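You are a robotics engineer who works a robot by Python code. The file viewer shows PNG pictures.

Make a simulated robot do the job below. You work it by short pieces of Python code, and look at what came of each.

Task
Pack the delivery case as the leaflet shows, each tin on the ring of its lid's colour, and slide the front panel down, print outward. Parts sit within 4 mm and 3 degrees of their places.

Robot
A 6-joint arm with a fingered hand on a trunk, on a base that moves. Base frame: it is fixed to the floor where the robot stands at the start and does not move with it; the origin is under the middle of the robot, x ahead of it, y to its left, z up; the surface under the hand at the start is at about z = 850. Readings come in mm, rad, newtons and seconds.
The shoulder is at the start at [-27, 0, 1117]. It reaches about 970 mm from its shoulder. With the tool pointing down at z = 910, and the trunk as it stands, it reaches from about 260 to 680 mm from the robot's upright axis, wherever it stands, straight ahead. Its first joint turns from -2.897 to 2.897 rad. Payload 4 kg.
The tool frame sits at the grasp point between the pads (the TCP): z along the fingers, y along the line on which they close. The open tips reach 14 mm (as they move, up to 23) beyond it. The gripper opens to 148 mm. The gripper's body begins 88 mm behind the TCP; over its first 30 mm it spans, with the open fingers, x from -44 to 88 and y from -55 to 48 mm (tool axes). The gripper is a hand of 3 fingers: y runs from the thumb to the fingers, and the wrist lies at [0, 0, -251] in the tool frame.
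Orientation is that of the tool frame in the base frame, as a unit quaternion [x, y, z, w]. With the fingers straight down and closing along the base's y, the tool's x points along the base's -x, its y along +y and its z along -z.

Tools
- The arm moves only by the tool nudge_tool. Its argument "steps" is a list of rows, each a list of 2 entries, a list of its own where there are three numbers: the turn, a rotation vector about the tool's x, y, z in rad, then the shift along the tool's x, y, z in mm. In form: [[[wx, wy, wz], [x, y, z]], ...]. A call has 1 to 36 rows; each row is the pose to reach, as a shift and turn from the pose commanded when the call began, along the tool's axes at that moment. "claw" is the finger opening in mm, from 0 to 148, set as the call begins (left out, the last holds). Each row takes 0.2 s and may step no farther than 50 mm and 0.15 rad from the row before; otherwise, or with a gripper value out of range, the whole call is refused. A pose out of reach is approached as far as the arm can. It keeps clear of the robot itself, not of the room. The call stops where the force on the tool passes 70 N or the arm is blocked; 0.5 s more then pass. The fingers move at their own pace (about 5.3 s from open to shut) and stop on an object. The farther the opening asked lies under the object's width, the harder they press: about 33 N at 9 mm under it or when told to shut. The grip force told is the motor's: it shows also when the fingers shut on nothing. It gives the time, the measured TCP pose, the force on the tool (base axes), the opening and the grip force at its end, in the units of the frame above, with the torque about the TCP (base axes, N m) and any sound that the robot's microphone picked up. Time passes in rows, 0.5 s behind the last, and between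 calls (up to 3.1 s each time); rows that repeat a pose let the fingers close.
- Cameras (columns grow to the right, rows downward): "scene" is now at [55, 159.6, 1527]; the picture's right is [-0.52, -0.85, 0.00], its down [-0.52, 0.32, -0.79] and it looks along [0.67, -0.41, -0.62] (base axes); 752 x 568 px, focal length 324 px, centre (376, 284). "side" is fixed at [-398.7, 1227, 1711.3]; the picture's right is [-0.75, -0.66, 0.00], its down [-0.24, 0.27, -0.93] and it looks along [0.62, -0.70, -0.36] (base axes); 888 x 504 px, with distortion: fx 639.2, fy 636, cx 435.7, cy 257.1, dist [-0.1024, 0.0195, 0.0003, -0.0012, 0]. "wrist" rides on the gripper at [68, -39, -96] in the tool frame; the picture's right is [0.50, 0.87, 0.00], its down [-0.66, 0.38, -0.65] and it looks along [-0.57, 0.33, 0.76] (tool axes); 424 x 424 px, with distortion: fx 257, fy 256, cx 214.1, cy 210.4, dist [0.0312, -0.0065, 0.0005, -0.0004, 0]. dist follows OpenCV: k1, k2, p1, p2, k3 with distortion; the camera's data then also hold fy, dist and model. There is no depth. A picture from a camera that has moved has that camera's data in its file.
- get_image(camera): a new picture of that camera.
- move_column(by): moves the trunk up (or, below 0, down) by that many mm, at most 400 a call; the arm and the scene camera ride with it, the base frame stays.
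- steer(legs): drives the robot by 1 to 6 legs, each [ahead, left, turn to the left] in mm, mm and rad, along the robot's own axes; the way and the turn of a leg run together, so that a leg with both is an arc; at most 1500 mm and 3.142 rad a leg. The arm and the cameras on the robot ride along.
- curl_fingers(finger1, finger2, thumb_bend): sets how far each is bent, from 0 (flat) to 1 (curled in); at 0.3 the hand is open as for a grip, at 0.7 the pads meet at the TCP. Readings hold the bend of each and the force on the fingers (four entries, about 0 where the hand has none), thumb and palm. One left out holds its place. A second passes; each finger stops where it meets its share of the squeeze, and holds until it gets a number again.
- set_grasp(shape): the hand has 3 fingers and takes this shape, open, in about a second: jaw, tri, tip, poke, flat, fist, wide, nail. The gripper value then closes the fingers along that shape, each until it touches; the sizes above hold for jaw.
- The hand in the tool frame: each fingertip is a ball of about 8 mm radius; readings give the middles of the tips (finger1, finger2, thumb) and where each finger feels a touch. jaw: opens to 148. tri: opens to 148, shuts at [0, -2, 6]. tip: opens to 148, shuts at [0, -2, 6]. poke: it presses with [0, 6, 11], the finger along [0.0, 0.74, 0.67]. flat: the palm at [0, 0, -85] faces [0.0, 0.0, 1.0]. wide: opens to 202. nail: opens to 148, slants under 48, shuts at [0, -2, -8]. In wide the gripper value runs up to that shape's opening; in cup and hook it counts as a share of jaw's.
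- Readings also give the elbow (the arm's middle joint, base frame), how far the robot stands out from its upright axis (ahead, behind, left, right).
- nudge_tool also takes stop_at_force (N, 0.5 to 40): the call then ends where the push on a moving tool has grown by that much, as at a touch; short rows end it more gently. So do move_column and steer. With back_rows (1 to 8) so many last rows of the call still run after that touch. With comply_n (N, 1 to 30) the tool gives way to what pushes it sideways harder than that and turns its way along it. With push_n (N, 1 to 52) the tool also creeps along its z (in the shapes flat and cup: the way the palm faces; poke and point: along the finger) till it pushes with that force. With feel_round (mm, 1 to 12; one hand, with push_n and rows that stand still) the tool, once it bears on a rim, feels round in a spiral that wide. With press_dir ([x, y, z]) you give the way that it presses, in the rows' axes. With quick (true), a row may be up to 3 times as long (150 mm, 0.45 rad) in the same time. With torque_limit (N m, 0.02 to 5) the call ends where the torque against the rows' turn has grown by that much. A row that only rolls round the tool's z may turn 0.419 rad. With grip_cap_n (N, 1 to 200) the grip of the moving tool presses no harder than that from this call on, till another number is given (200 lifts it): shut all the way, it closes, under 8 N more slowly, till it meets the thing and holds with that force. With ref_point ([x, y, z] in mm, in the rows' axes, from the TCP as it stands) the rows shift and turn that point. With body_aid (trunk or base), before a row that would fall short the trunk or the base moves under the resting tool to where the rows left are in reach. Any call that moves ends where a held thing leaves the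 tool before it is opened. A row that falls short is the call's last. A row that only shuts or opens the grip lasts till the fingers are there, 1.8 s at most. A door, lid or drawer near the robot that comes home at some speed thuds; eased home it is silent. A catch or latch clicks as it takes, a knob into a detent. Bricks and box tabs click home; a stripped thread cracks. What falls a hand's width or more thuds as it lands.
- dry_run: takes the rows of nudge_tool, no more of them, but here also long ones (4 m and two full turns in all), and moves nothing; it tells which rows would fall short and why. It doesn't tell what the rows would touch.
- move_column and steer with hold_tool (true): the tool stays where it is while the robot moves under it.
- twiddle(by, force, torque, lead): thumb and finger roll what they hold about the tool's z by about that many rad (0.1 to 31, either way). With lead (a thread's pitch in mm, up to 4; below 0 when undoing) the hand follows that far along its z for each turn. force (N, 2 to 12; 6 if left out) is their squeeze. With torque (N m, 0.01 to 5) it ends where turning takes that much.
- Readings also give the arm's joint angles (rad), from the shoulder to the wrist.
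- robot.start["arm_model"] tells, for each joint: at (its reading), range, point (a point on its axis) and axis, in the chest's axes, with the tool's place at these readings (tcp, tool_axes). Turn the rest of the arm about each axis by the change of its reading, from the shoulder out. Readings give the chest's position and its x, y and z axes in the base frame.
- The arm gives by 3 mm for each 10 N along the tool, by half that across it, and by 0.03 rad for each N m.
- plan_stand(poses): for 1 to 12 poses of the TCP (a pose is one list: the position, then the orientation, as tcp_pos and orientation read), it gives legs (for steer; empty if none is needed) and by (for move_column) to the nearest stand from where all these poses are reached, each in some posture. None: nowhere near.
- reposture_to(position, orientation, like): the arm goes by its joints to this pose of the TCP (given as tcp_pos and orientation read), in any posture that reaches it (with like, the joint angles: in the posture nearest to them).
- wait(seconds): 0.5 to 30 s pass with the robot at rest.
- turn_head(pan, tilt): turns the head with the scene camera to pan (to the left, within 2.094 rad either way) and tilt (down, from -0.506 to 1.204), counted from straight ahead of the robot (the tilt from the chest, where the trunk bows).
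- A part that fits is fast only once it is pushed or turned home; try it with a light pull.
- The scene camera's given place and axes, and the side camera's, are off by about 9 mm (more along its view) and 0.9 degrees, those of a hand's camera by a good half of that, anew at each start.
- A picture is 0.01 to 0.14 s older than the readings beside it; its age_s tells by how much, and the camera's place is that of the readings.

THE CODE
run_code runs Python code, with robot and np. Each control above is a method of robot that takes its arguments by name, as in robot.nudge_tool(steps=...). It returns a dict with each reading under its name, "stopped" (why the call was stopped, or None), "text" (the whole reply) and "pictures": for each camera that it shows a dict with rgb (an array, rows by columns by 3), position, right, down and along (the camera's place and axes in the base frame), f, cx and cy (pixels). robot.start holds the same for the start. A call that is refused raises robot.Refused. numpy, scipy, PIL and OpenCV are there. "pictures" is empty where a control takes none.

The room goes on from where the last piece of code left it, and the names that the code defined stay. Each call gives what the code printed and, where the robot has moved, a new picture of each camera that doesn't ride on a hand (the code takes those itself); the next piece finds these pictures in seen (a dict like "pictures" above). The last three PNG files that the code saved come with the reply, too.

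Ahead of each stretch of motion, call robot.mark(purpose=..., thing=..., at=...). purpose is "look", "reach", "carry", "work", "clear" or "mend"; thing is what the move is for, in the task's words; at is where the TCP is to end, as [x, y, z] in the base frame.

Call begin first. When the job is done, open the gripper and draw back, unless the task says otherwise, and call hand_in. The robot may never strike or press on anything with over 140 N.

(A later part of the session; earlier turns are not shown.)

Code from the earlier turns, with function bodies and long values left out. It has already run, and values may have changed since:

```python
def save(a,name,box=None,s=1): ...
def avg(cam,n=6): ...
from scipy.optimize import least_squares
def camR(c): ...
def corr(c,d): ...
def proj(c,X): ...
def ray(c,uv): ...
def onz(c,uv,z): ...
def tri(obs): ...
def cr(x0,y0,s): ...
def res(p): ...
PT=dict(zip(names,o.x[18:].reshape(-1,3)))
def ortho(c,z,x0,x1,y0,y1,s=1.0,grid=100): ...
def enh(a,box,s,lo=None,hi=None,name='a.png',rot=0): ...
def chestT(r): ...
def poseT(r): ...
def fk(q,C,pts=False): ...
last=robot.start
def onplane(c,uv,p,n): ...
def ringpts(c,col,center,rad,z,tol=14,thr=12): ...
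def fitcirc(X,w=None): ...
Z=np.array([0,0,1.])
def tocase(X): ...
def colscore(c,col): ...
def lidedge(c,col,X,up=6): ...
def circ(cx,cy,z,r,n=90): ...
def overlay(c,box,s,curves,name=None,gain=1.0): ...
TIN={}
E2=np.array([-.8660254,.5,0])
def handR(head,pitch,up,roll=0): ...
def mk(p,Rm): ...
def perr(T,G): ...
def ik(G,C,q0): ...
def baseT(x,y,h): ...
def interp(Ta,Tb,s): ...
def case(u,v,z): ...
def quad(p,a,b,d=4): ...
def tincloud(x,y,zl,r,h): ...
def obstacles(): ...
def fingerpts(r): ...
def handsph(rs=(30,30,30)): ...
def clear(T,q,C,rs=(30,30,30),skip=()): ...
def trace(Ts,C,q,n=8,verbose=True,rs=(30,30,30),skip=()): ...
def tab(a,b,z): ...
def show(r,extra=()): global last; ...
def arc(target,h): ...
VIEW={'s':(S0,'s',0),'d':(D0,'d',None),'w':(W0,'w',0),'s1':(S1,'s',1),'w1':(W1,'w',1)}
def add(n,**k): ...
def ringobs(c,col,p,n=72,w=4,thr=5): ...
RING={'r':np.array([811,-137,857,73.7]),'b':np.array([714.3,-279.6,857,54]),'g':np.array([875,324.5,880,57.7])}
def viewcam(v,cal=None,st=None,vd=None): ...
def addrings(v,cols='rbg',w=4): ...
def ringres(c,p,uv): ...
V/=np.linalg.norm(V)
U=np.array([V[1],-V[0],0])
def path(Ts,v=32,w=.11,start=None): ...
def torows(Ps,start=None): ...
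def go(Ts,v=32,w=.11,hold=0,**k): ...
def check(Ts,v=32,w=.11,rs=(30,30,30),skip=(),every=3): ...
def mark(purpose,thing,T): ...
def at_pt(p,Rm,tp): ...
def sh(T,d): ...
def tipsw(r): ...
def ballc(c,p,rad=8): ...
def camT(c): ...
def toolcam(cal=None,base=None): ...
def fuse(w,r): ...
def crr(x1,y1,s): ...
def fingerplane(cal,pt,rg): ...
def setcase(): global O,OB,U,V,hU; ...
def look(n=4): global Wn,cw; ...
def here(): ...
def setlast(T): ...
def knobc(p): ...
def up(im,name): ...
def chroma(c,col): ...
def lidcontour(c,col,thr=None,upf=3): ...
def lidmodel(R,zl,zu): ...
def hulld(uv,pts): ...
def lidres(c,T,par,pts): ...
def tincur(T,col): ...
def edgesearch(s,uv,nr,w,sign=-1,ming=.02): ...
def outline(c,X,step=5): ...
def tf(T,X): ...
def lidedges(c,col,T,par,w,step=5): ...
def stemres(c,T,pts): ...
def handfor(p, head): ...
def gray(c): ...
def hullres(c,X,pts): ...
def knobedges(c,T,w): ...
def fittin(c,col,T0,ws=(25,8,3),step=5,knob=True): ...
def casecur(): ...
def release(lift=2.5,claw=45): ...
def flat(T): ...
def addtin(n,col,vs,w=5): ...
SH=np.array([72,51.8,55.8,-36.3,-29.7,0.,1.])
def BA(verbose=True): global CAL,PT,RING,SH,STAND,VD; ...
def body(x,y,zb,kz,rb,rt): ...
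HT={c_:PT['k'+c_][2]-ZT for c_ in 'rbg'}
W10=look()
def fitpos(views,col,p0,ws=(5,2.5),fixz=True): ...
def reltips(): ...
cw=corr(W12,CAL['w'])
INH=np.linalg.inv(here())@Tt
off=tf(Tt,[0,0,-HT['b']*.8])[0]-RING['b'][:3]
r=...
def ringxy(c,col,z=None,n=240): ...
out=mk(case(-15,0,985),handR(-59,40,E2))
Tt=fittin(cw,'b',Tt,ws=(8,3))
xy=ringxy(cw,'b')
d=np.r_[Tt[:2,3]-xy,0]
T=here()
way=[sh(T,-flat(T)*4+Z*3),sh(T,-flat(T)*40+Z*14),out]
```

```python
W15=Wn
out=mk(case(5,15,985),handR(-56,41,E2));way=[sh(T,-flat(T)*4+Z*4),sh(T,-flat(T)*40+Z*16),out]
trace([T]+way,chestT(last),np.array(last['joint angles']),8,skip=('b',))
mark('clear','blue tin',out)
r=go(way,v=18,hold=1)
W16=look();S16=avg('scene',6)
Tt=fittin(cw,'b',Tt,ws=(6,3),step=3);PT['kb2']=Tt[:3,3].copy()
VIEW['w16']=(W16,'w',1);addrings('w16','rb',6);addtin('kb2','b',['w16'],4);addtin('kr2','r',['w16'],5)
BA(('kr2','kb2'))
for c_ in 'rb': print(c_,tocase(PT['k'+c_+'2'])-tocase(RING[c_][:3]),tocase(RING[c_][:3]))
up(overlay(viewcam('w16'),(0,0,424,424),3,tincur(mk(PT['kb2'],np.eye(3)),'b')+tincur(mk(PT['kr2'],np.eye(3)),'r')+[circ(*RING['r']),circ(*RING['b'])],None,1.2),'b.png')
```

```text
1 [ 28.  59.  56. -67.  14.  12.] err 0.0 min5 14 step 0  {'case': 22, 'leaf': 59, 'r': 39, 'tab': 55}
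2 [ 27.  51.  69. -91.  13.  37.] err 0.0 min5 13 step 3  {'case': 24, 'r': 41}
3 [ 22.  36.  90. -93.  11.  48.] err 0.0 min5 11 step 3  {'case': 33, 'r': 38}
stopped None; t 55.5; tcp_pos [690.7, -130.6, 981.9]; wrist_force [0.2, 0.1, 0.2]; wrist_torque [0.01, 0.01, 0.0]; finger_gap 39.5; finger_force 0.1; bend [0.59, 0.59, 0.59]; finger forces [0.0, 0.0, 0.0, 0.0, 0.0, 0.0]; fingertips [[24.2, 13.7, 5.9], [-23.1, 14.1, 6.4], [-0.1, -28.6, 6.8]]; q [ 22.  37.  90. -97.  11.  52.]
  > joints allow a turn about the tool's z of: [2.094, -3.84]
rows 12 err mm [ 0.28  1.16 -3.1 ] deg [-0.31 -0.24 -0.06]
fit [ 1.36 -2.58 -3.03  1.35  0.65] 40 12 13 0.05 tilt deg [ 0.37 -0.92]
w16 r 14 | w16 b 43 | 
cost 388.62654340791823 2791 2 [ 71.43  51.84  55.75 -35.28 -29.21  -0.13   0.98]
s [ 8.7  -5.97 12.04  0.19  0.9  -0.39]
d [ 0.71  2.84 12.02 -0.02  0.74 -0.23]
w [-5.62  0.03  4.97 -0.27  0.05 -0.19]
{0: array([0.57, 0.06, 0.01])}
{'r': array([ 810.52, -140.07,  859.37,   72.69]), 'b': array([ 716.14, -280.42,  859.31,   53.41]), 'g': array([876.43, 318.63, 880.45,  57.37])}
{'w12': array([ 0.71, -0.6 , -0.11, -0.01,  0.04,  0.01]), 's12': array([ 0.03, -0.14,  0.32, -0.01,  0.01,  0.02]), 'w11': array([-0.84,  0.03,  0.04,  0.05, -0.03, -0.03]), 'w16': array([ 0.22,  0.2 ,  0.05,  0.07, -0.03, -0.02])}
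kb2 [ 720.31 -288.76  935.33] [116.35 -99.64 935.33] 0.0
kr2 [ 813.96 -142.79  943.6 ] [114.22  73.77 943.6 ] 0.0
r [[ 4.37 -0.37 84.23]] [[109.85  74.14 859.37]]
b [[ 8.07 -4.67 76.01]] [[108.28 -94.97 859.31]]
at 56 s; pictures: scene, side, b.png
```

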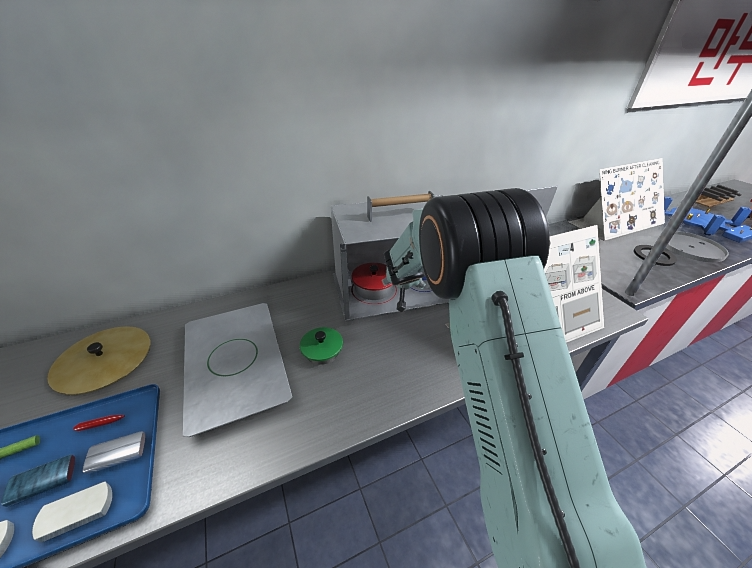

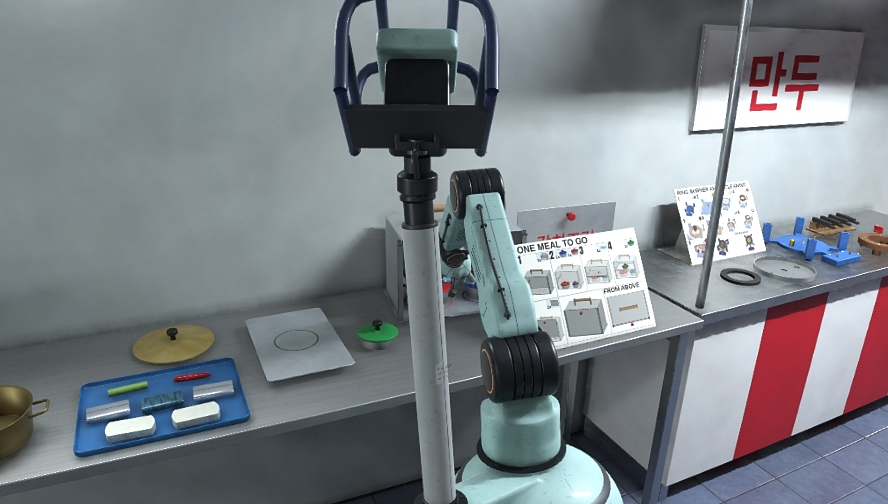

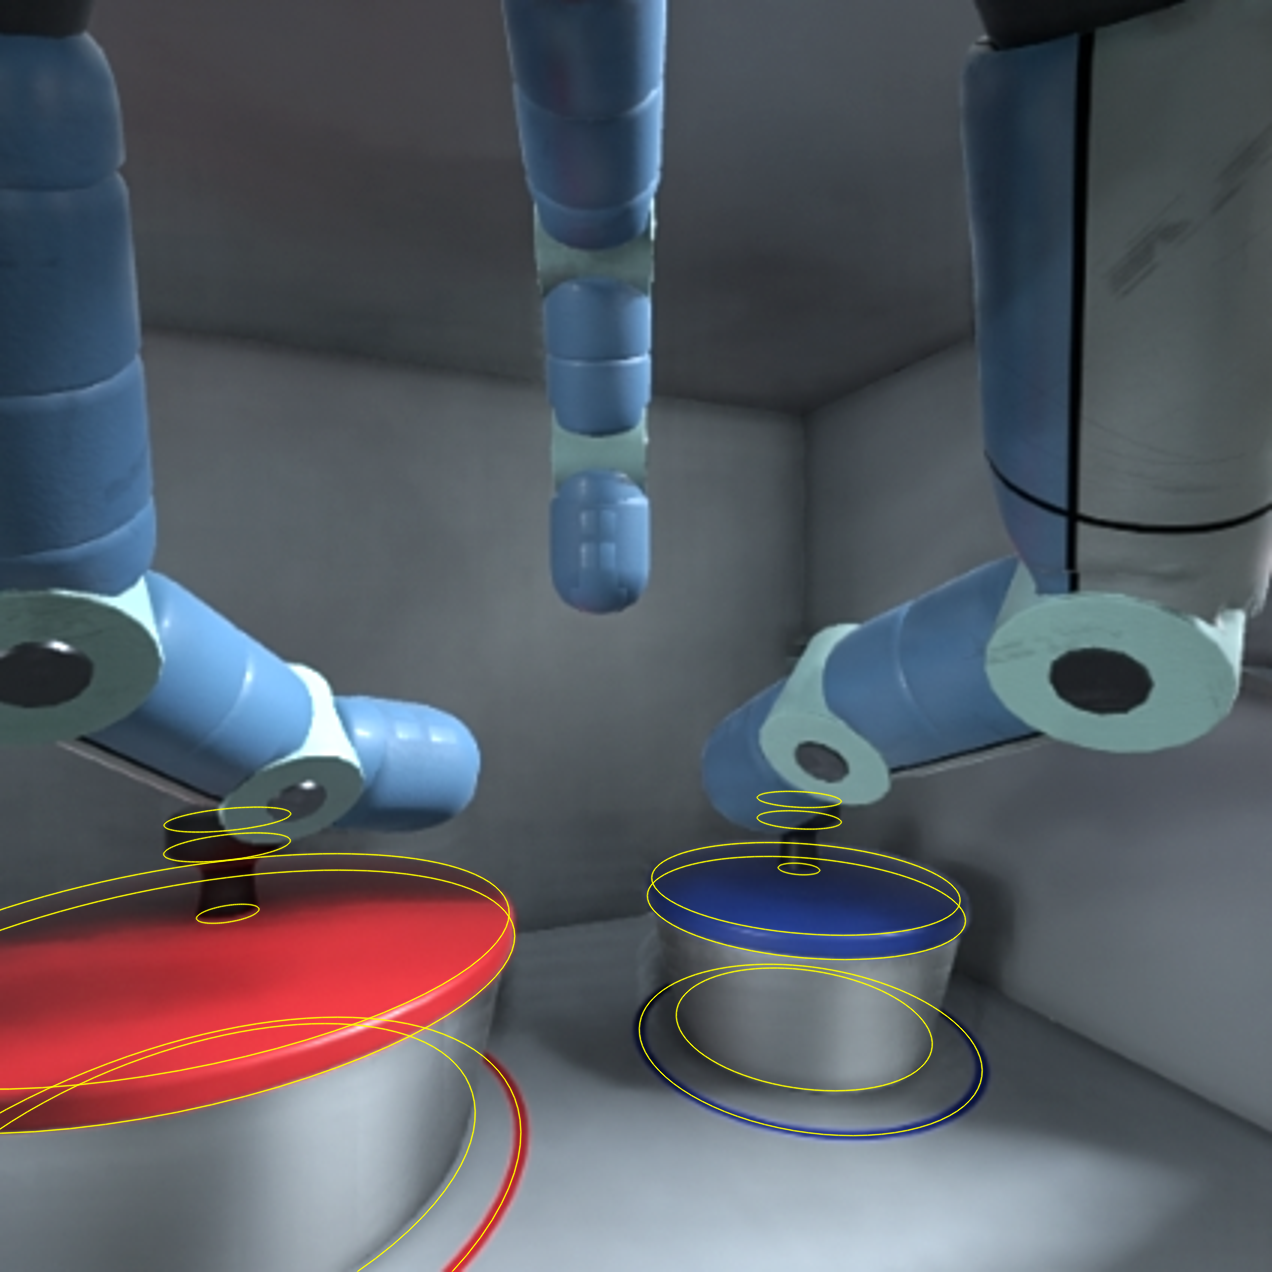

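```python
VIEW['w15']=(W15,'w',1);VIEW['w10']=(W10,'w',1);PT['kb2']=np.r_[RING['b'][:2]+[1,-2],938.];addrings('w15','b',9);addtin('kb2','b',['w15'],10);addtin('kb','b',['w10'],6)
def floorc(cal,pt,rg): return np.full(6,((pt['kb2'][2]-pt['kb'][2])-(pt['kr2'][2]-pt['kr'][2]))/.2)
EXTRA=[fingerplane,floorc]
BA(('kr2','kb2','kr','kb'))
for c_ in 'rb': print(c_,tocase(PT['k'+c_+'2'])-tocase(RING[c_][:3]),tocase(RING[c_][:3]))
c16=viewcam('w16');x,y,z=PT['kb2']
up(overlay(c16,(85,35,220,165),9,[circ(*RING['b']),circ(x,y,RING['b'][2],41.5),circ(x,y,z-35.3,SH[1])],None,1.6),'b.png')
enh(W16['rgb'],(85,35,220,165),9,10,160,'a.png',180)
```

```text
w15 b 10 | 
cost 431.8816946100293 2929 2 [ 71.53  51.75  55.73 -35.62 -29.34  -0.12   0.99]
s [ 8.5  -5.37 11.04  0.22  0.91 -0.36]
d [ 0.21  3.85  9.46  0.    0.76 -0.2 ]
w [-5.55 -0.35  4.56 -0.28  0.02 -0.18]
{0: array([ 0.28, -0.08,  0.01])}
{'r': array([ 810.93, -140.42,  858.82,   72.84]), 'b': array([ 716.28, -281.23,  858.69,   53.55]), 'g': array([876.96, 319.  , 880.07,  57.47])}
{'w11': array([-0.74, -0.03, -0.02,  0.03, -0.02, -0.02]), 'w16': array([ 0.09,  0.39,  0.11,  0.04, -0.02, -0.02]), 'w15': array([ 0.41, -0.58, -0.29,  0.02,  0.01, -0.  ]), 'w10': array([-0.59,  0.45,  0.04,  0.18, -0.01, -0.03])}
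kb [607.93 231.8  929.6 ] [-263.94  273.18  929.6 ] 1.1
kb2 [ 718.43 -284.25  937.49] [112.3  -96.92 937.49] 0.0
kr [515.91 -20.81 935.71] [-201.77   11.61  935.71] 1.3
kr2 [ 814.25 -142.95  943.59] [114.55  73.79 943.59] 0.0
r [[ 4.16 -0.29 84.77]] [[110.39  74.08 858.82]]
b [[ 3.47 -1.34 78.8 ]] [[108.83 -95.58 858.69]]
at 56 s; pictures: b.png, a.png
```

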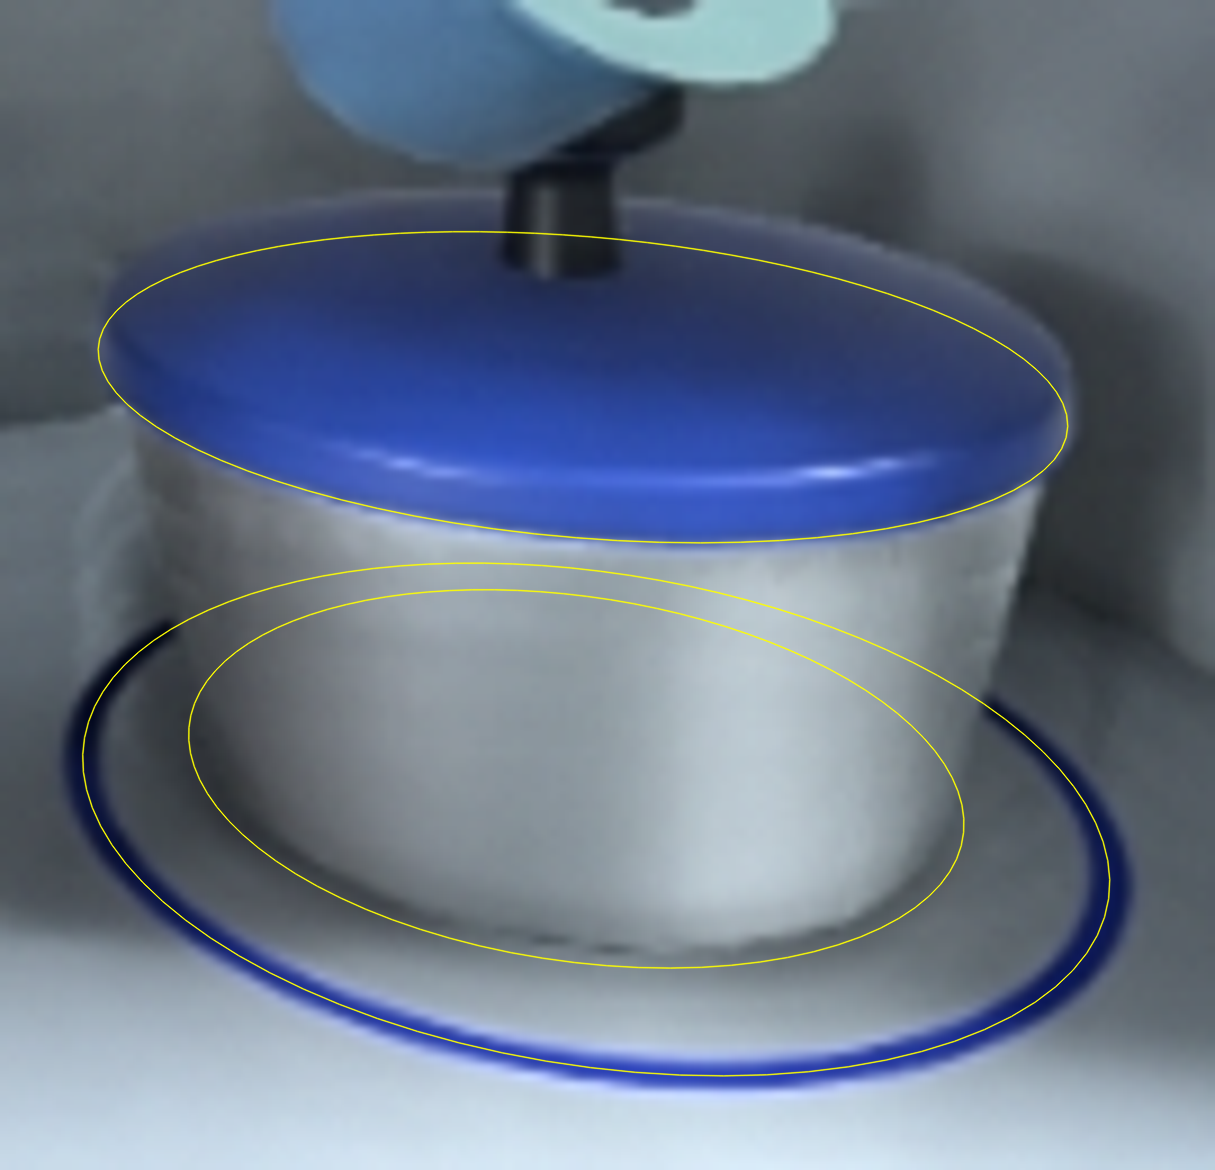

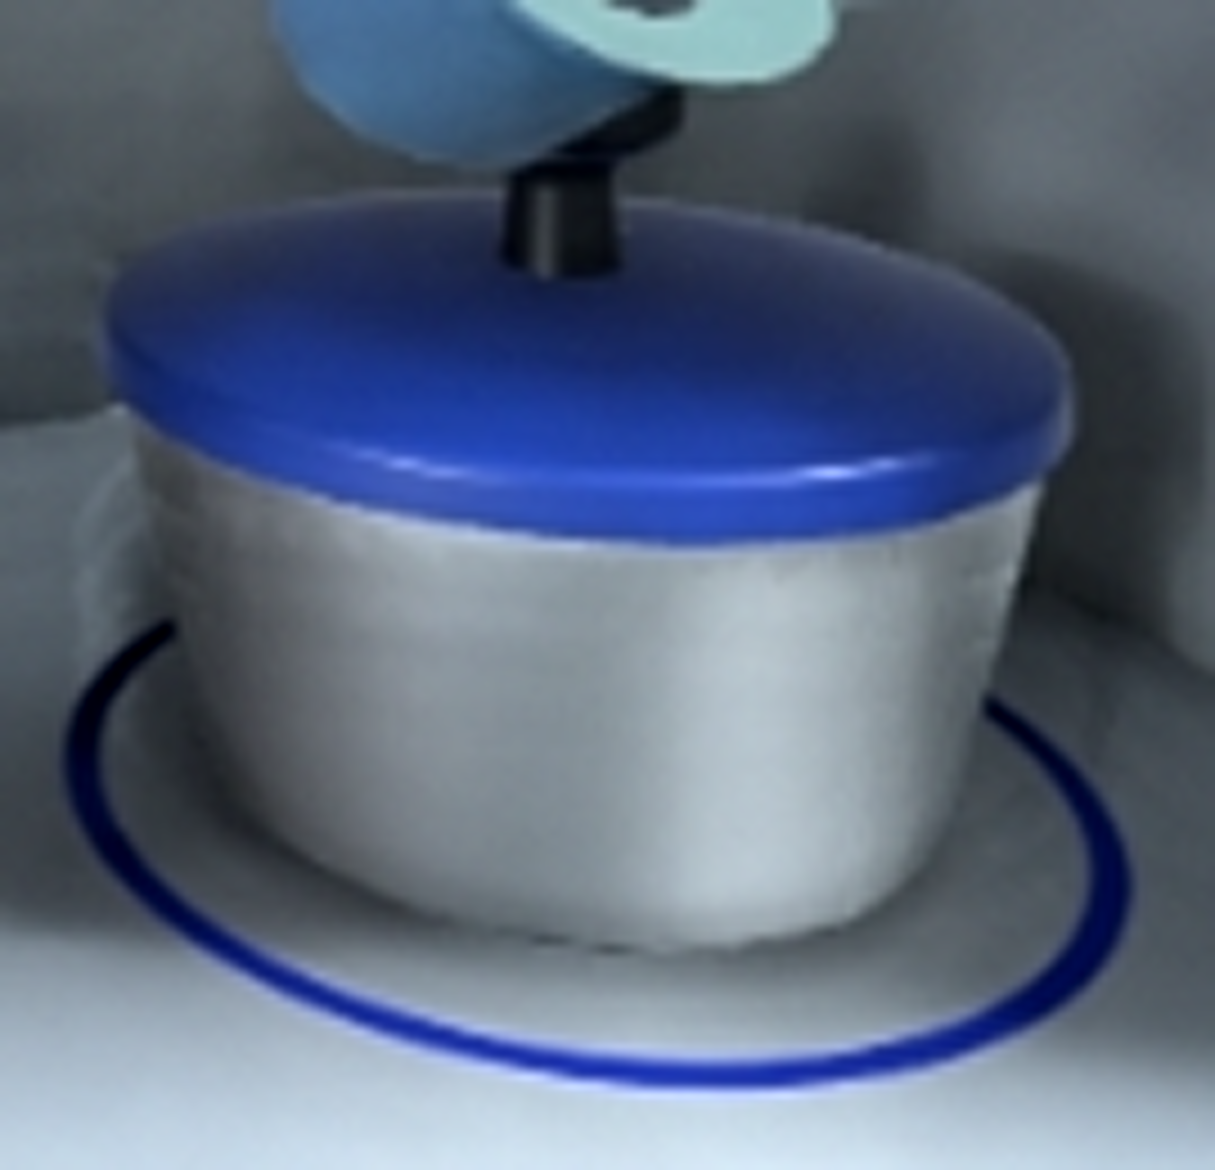

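```python
for c_ in 'rb': TIN[c_][:3]=PT['k'+c_+'2']-[0,0,31.5]
setcase();setlast(camT(viewcam('w16'))@np.linalg.inv(camT(toolcam())))
k=PT['kb2'].copy();Rh=handR(-61,30,E2)
mark('mend','blue tin',mk(k,Rh))
keep=poseT(last);r=robot.curl_fingers(finger1=0.55,thumb_bend=0.55,finger2=0.73);show(r);setlast(keep)
W17=look();print(last['fingertips'])
up(overlay(cw,(0,0,424,424),2.5,[ballc(cw,p) for p in tipsw(last)],None,1.2),'b.png')
```

```text
[ 677.91 -141.68    0.  ] -33.4058768286689
stopped None; t 56.6; tcp_pos [690.5, -130.9, 981.6]; wrist_force [-0.3, -0.1, -0.4]; wrist_torque [0.01, 0.02, -0.03]; finger_gap 46.7; finger_force 0.0; bend [0.55, 0.72, 0.55]; finger forces [0.0, 0.0, 0.0, 0.0, 0.1, 0.0]; fingertips [[31.3, 17.7, 6.3], [-3.9, 2.1, 2.2], [-0.3, -36.0, 6.4]]; q [ 22.  37.  90. -97.  11.  51.]
  > mean force: [-0.21, 0.24, 0.07]
[[31.3, 17.7, 6.3], [-3.9, 2.1, 2.2], [-0.3, -36.0, 6.4]]
at 57 s; pictures: scene, side, b.png
```

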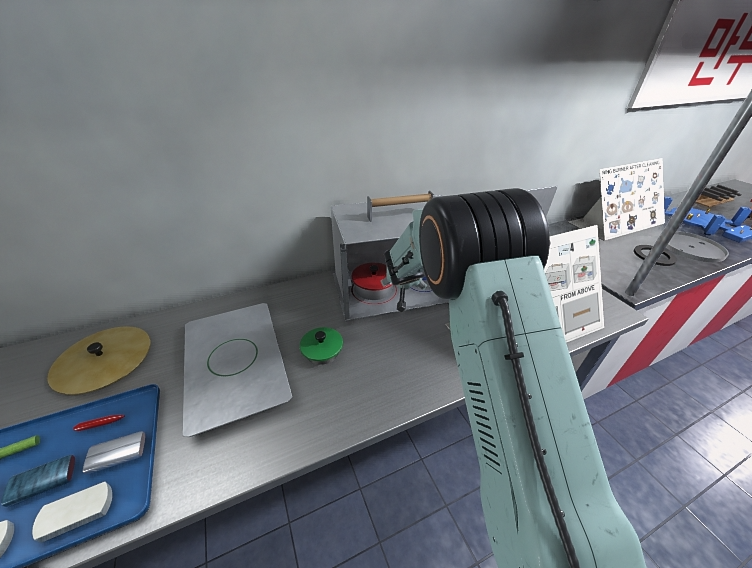

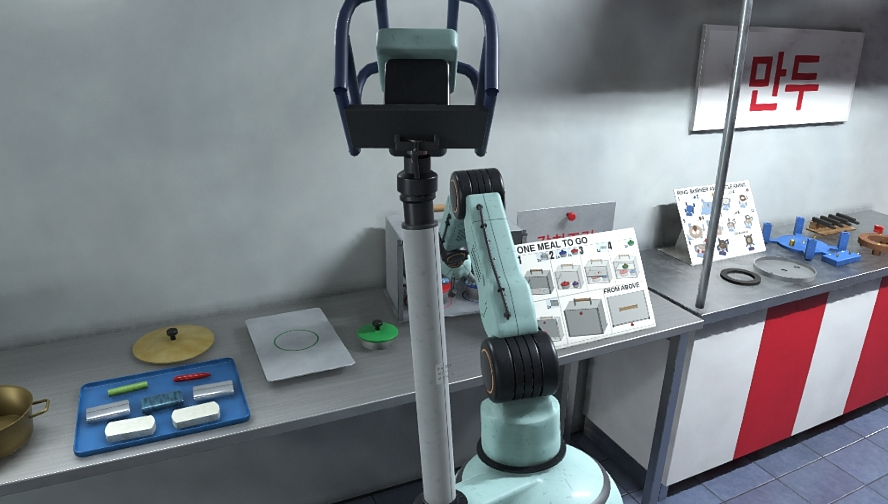

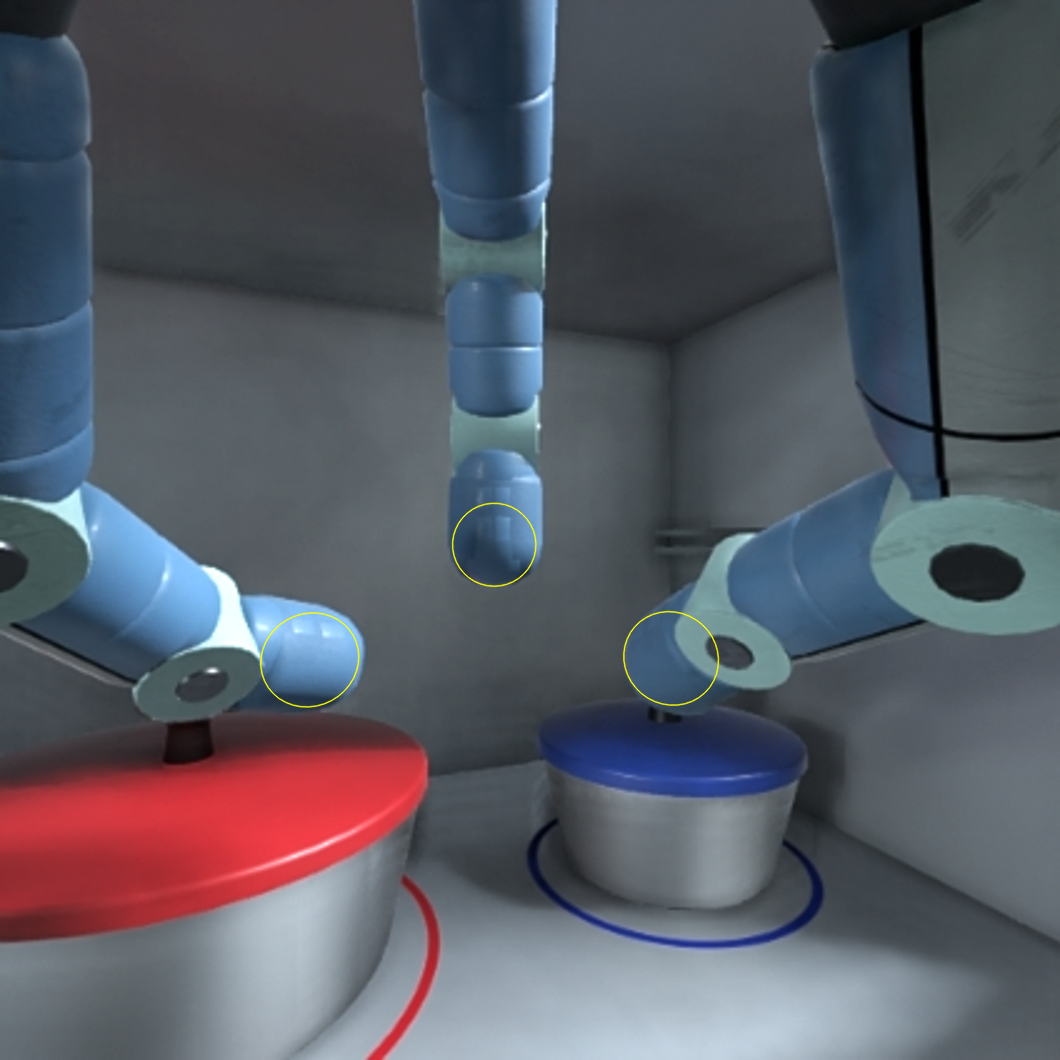

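```python
HOOK=E2*3.8+np.array([0,0,2.2])
def hookpose(k,Rh,x,z):
    d=flat(mk(k,Rh));return at_pt(k+d*x+Z*z,Rh,HOOK)
way=[hookpose(k,Rh,-35,20),hookpose(k,Rh,16,15),hookpose(k,Rh,24.5,5)]
check(way,v=16,rs=(36,4,36))
r=go(way,v=16,hold=2)
W18=look();Tt=fittin(cw,'b',mk(k,np.eye(3)),ws=(8,3));print(reltips())
up(overlay(cw,(0,0,424,424),2.5,[ballc(cw,p) for p in tipsw(last)]+[circ(*RING['b'])],None,1.2),'b.png')
```

```text
1 [  23.   38.   89. -107.   12.   60.] err 0.0 min5 12 step 3  {'case': 40, 'r': 43}
2 [  25.   44.   84. -124.   15.   77.] err 0.0 min5 13 step 7  {'case': 41, 'r': 37, 'b': 47}
3 [  27.   50.   75. -125.   16.   79.] err 0.0 min5 15 step 3  {'case': 46, 'r': 37, 'b': 19}
4 [  28.   57.   61. -105.   13.   57.] err 0.0 min5 13 step 9  {'case': 31, 'leaf': 57, 'r': 41, 'b': 7}
5 [ 28.  63.  49. -82.  12.  33.] err 0.0 min5 12 step 9  {'case': 22, 'leaf': 52, 'r': 44, 'b': 0, 'tab': 48}
14 every row is in reach
fingertips at the last pose, as now bent (base frame): [[754.0, -284.0, 922.0], [731.0, -306.0, 943.0], [700.0, -314.0, 922.0]]
stopped None; t 59.9; tcp_pos [728.2, -301.8, 941.3]; wrist_force [0.8, 0.3, 0.4]; wrist_torque [-0.02, -0.01, -0.03]; finger_gap 46.7; finger_force 0.2; bend [0.55, 0.73, 0.55]; finger forces [0.0, 0.0, 0.1, 0.0, 0.0, 0.1]; fingertips [[31.3, 17.7, 6.3], [-2.1, 0.7, 1.9], [-0.3, -36.0, 6.4]]; q [ 28.  63.  50. -81.  12.  32.]
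  > mean force: [0.07, -0.63, 0.25]
  > joints allow a turn about the tool's z of: [2.443, -3.491]
rows 16 err mm [-0.27  0.55  1.  ] deg [0.13 0.06 0.07]
fit [ 0.6  -0.28  0.66  0.03 -0.08] 96 49 37 0.12 tilt deg [-0.08 -0.03]
[[ 15.88  30.91 -16.21]
 [ 22.34  -0.52   3.66]
 [ 16.22 -31.4  -15.82]]
at 60 s; pictures: scene, side, b.png
```

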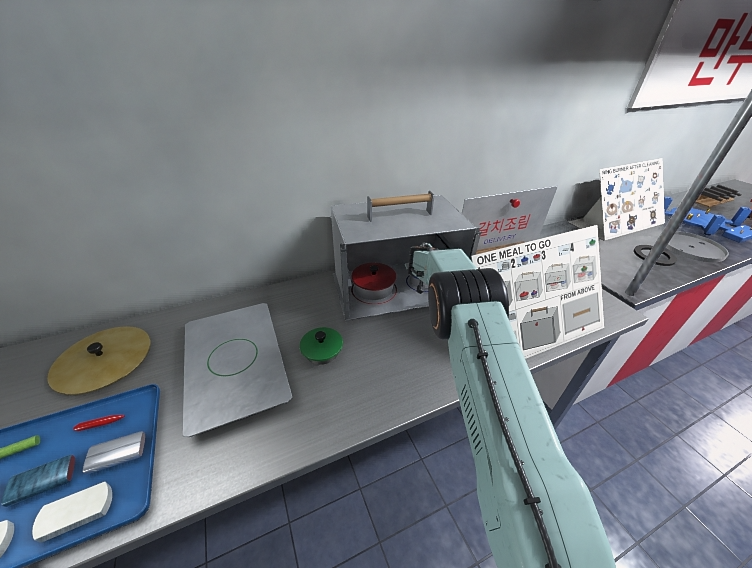

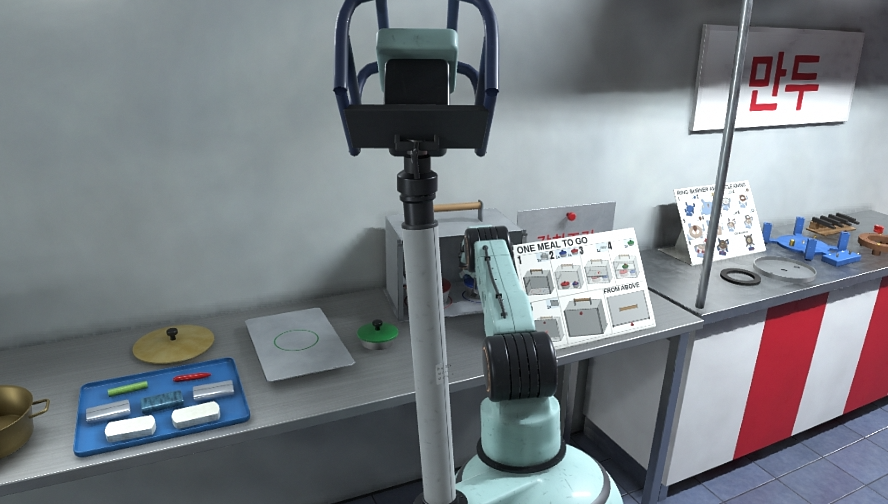

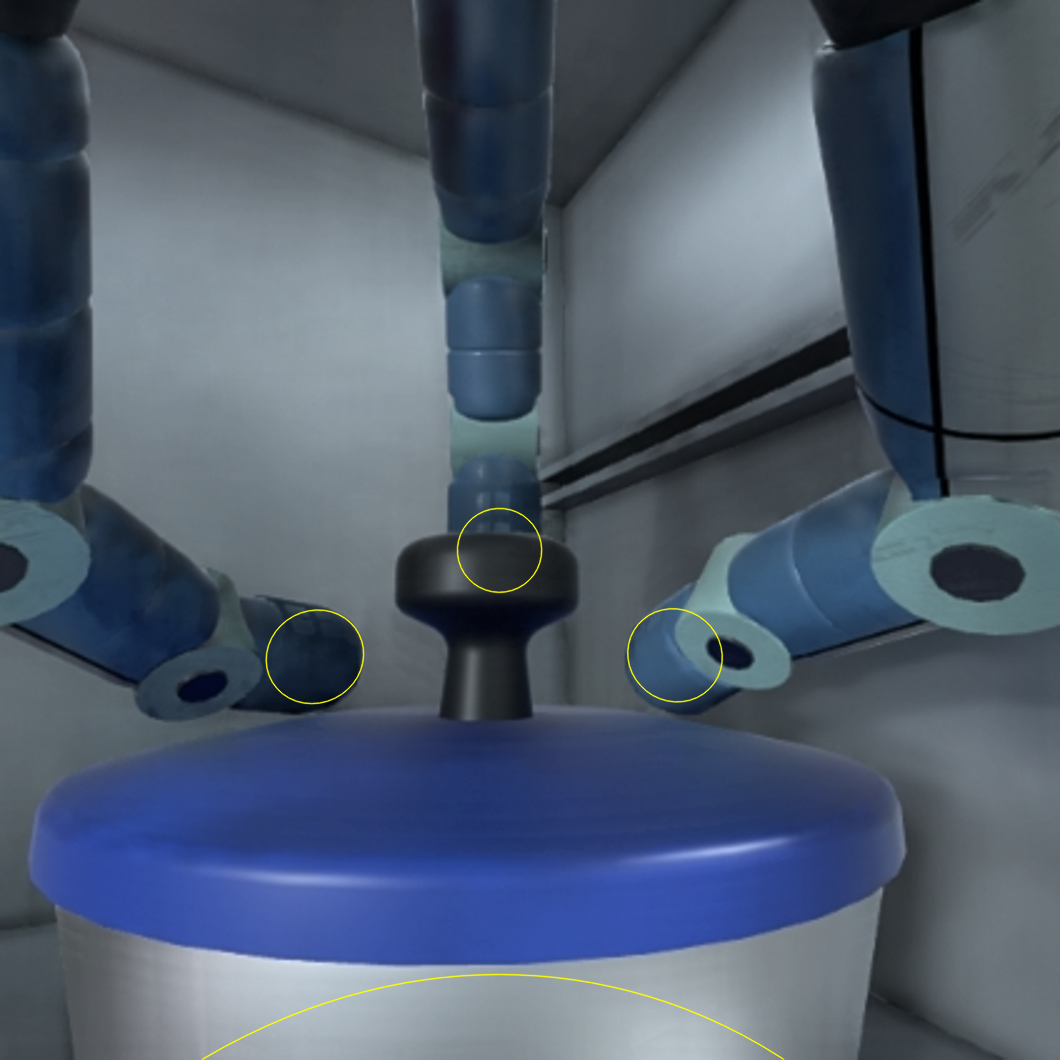

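```python
T=here();setlast(T);d=np.r_[RING['b'][:2]-k[:2],0];d/=np.linalg.norm(d);rel0=Tt[:3,3]-T[:3,3]
G=sh(T,d*5.6);mark('mend','blue tin',G)
r=go([G],v=2,hold=2)
W19=look();Tt=fittin(cw,'b',Tt,ws=(10,3));print(reltips());print('rel change',Tt[:3,3]-here()[:3,3]-rel0,'hand',here()[:3,3]-T[:3,3],tocase(Tt[:3,3])-tocase(RING['b'][:3]))
```

```text
stopped None; t 61.8; tcp_pos [725.6, -297.1, 941.8]; wrist_force [0.4, 0.3, 0.5]; wrist_torque [0.0, 0.02, 0.02]; finger_gap 46.7; finger_force 0.1; bend [0.55, 0.73, 0.55]; finger forces [0.0, 0.5, 0.0, 0.0, 0.0, 0.0]; fingertips [[31.3, 17.7, 6.3], [-1.8, 1.8, 2.3], [-0.3, -36.0, 6.4]]; q [ 28.  62.  52. -87.  12.  38.]
  > mean force: [0.54, -0.04, 0.18]
  > touch: [-, [3.4, -1.5, -0.8], -]
  > joints allow a turn about the tool's z of: [2.269, -3.665]
rows 7 err mm [0.34 0.04 0.92] deg [-0.01 -0.07  0.11]
fit [-0.58  1.   -0.    0.06  0.07] 94 46 35 0.16 tilt deg [-0.01 -0.09]
[[ 11.03  30.36 -15.52]
 [ 18.     0.04   4.4 ]
 [ 11.38 -31.94 -15.13]]
rel change [ 2.81 -3.97 -0.69] hand [-3.39  4.97  0.69] [[ 3.09 -0.72 79.45]]
at 62 s; pictures: scene, side
```

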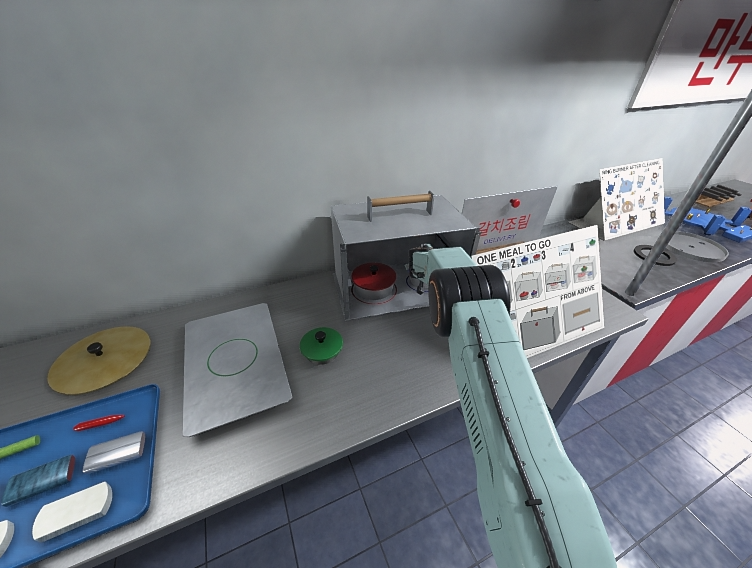

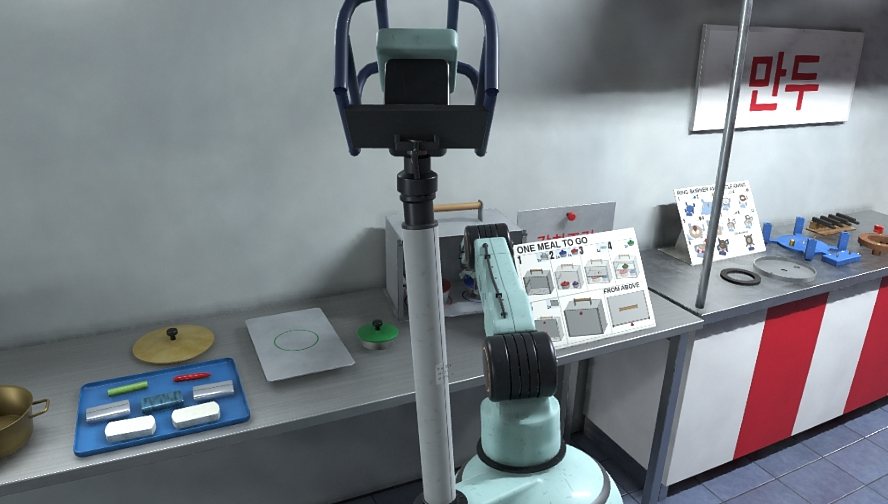

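```python
T=here();setlast(T);rel0=Tt[:3,3]-T[:3,3];d=-U*.96+V*.28
G=sh(T,d*2.9);mark('mend','blue tin',G)
r=go([G],v=1.2,hold=2)
W20=look();Tt=fittin(cw,'b',Tt,ws=(10,3));print(reltips());print('rel change',Tt[:3,3]-here()[:3,3]-rel0,'hand',here()[:3,3]-T[:3,3],tocase(Tt[:3,3])-tocase(RING['b'][:3]))
T=here();setlast(T);Rh2=handR(-49,30,E2);k=PT['kr2'].copy()
way=[sh(T,Z*10+flat(T)*.5),sh(T,-flat(T)*60+Z*18),mk(case(0,5,980),handR(-57,38,E2))]
check(way,v=16,rs=(36,4,36))
```

```text
stopped None; t 63.7; tcp_pos [723.4, -293.8, 941.7]; wrist_force [1.1, -0.7, 0.5]; wrist_torque [-0.02, 0.02, 0.01]; finger_gap 46.7; finger_force 0.1; bend [0.55, 0.72, 0.55]; finger forces [0.0, 0.0, 0.0, 0.1, 0.0, 0.0]; fingertips [[31.3, 17.7, 6.3], [-5.3, -1.1, 2.9], [-0.3, -36.0, 6.4]]; q [ 28.  62.  53. -90.  12.  42.]
  > mean force: [0.43, -0.39, 0.59]
  > joints allow a turn about the tool's z of: [2.269, -3.665]
rows 7 err mm [0.16 0.72 0.13] deg [-0.03 -0.09  0.02]
fit [-2.9   1.87 -0.34 -0.06 -0.15] 93 46 34 0.16 tilt deg [-0.17 -0.03]
[[ 11.55  31.49 -15.57]
 [ 19.79  -3.12   5.38]
 [ 11.85 -30.82 -15.25]]
rel change [-1.21 -0.12  0.08] hand [-1.69  1.99 -0.42] [[-0.36 -0.76 79.12]]
1 [ 28.  60.  54. -88.  12.  40.] err 0.0 min5 12 step 1  {'case': 23, 'leaf': 52, 'r': 45, 'b': 1, 'tab': 53}
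2 [  27.   52.   71. -123.   15.   76.] err 0.0 min5 12 step 16  {'case': 30, 'leaf': 55, 'r': 44, 'b': 7}
3 [  26.   45.   82. -130.   17.   83.] err 0.0 min5 16 step 4  {'case': 47, 'r': 42, 'b': 22}
4 [  24.   40.   89. -125.   15.   80.] err 0.0 min5 15 step 3  {'case': 46, 'r': 41, 'b': 48}
5 [  22.   37.   93. -118.   14.   72.] err 0.0 min5 14 step 3  {'case': 48, 'r': 45}
14 every row is in reach
fingertips at the last pose, as now bent (base frame): [[704.0, -116.0, 961.0], [681.0, -143.0, 981.0], [652.0, -150.0, 961.0]]
at 64 s; pictures: scene, side
```

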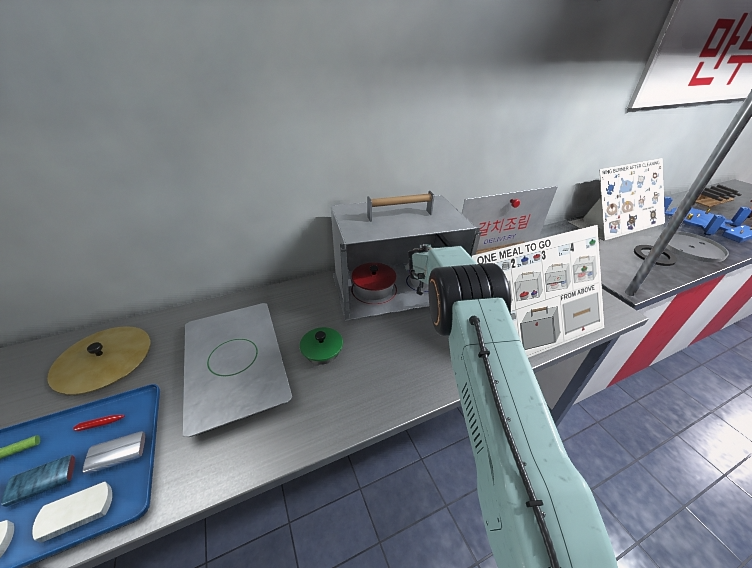

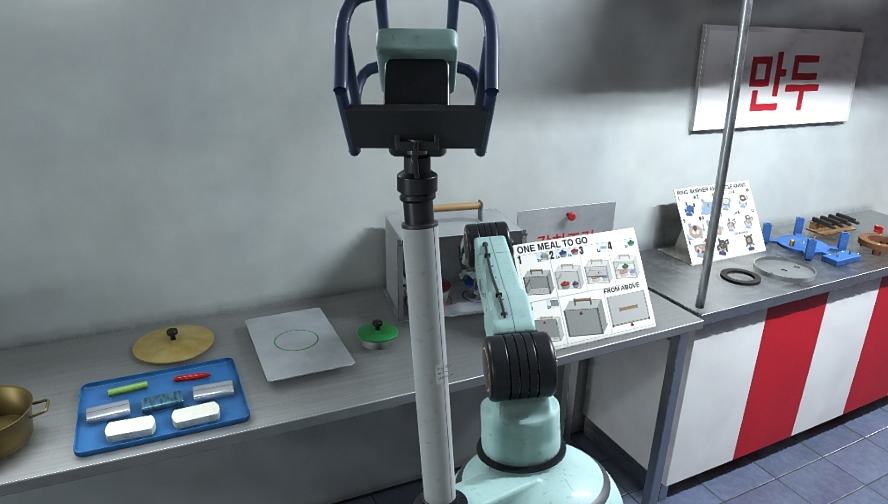

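```python
KB3=Tt[:3,3].copy()
way=[sh(T,Z*11+flat(T)*1),sh(T,-flat(T)*55+Z*19),hookpose(k,Rh2,-55,19),hookpose(k,Rh2,14,15),hookpose(k,Rh2,21.5,5.5)]
way[2]=sh(way[2],-V*8)
trace([T]+way,chestT(last),np.array(last['joint angles']),8,rs=(36,4,36))
mark('mend','red tin',way[-1])
Ps=[sh(T,Z*4+flat(T)*.6),sh(T,Z*10+flat(T)*1)]+path(way[1:],18,start=way[0]);rows=torows(Ps+[Ps[-1]]*2)
r=robot.nudge_tool(steps=rows);show(r)
W21=look();Tt=fittin(cw,'r',mk(k,np.eye(3)),ws=(14,6,3));print(reltips(),tocase(Tt[:3,3])-tocase(RING['r'][:3]))
up(overlay(cw,(0,0,424,424),2.5,tincur(Tt,'r')+[ballc(cw,p) for p in tipsw(last)]+[circ(*RING['b'])],None,1.2),'b.png')
```

```text
1 [ 28.  60.  54. -87.  12.  38.] err 0.0 min5 12 step 1  {'case': 22, 'leaf': 51, 'r': 44, 'b': 0, 'tab': 51}
2 [  27.   51.   73. -124.   16.   78.] err 0.0 min5 12 step 7  {'case': 25, 'leaf': 53, 'r': 44, 'b': 7}
3 [  16.   45.   85. -141.   21.   93.] err 0.0 min5 16 step 4  {'case': 30, 'r': 12, 'b': 21}
4 [  17.   54.   65. -115.   13.   66.] err 0.0 min5 13 step 5  {'case': 26, 'r': 6}
5 [  17.   56.   63. -113.   13.   63.] err 0.0 min5 13 step 0  {'case': 26, 'r': -1, 'tab': 55}
stopped None; t 68.4; tcp_pos [826.7, -156.3, 945.6]; wrist_force [-0.4, -0.7, 1.0]; wrist_torque [0.0, 0.03, 0.02]; finger_gap 46.5; finger_force 1.3; bend [0.55, 0.73, 0.55]; finger forces [0.2, 0.1, 0.0, 0.1, 1.2, 0.1]; fingertips [[31.3, 17.7, 6.3], [-2.3, 1.2, 2.6], [-0.3, -36.0, 6.4]]; q [  17.   57.   62. -112.   13.   62.]
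  > mean force: [-0.12, -0.32, 1.19]
  > touch: [-, -, [4.7, -38.5, 14.9]]
  > joints allow a turn about the tool's z of: [1.92, -4.014]
fit [-1.27  3.08 -1.15 -0.29  0.59] 70 50 33 0.77 tilt deg [0.59 0.29]
[[ 17.87  29.97 -15.84]
 [ 25.15  -1.01   4.22]
 [ 18.38 -32.33 -15.16]] [[ 1.4   1.59 83.63]]
at 68 s; pictures: scene, side, b.png
```

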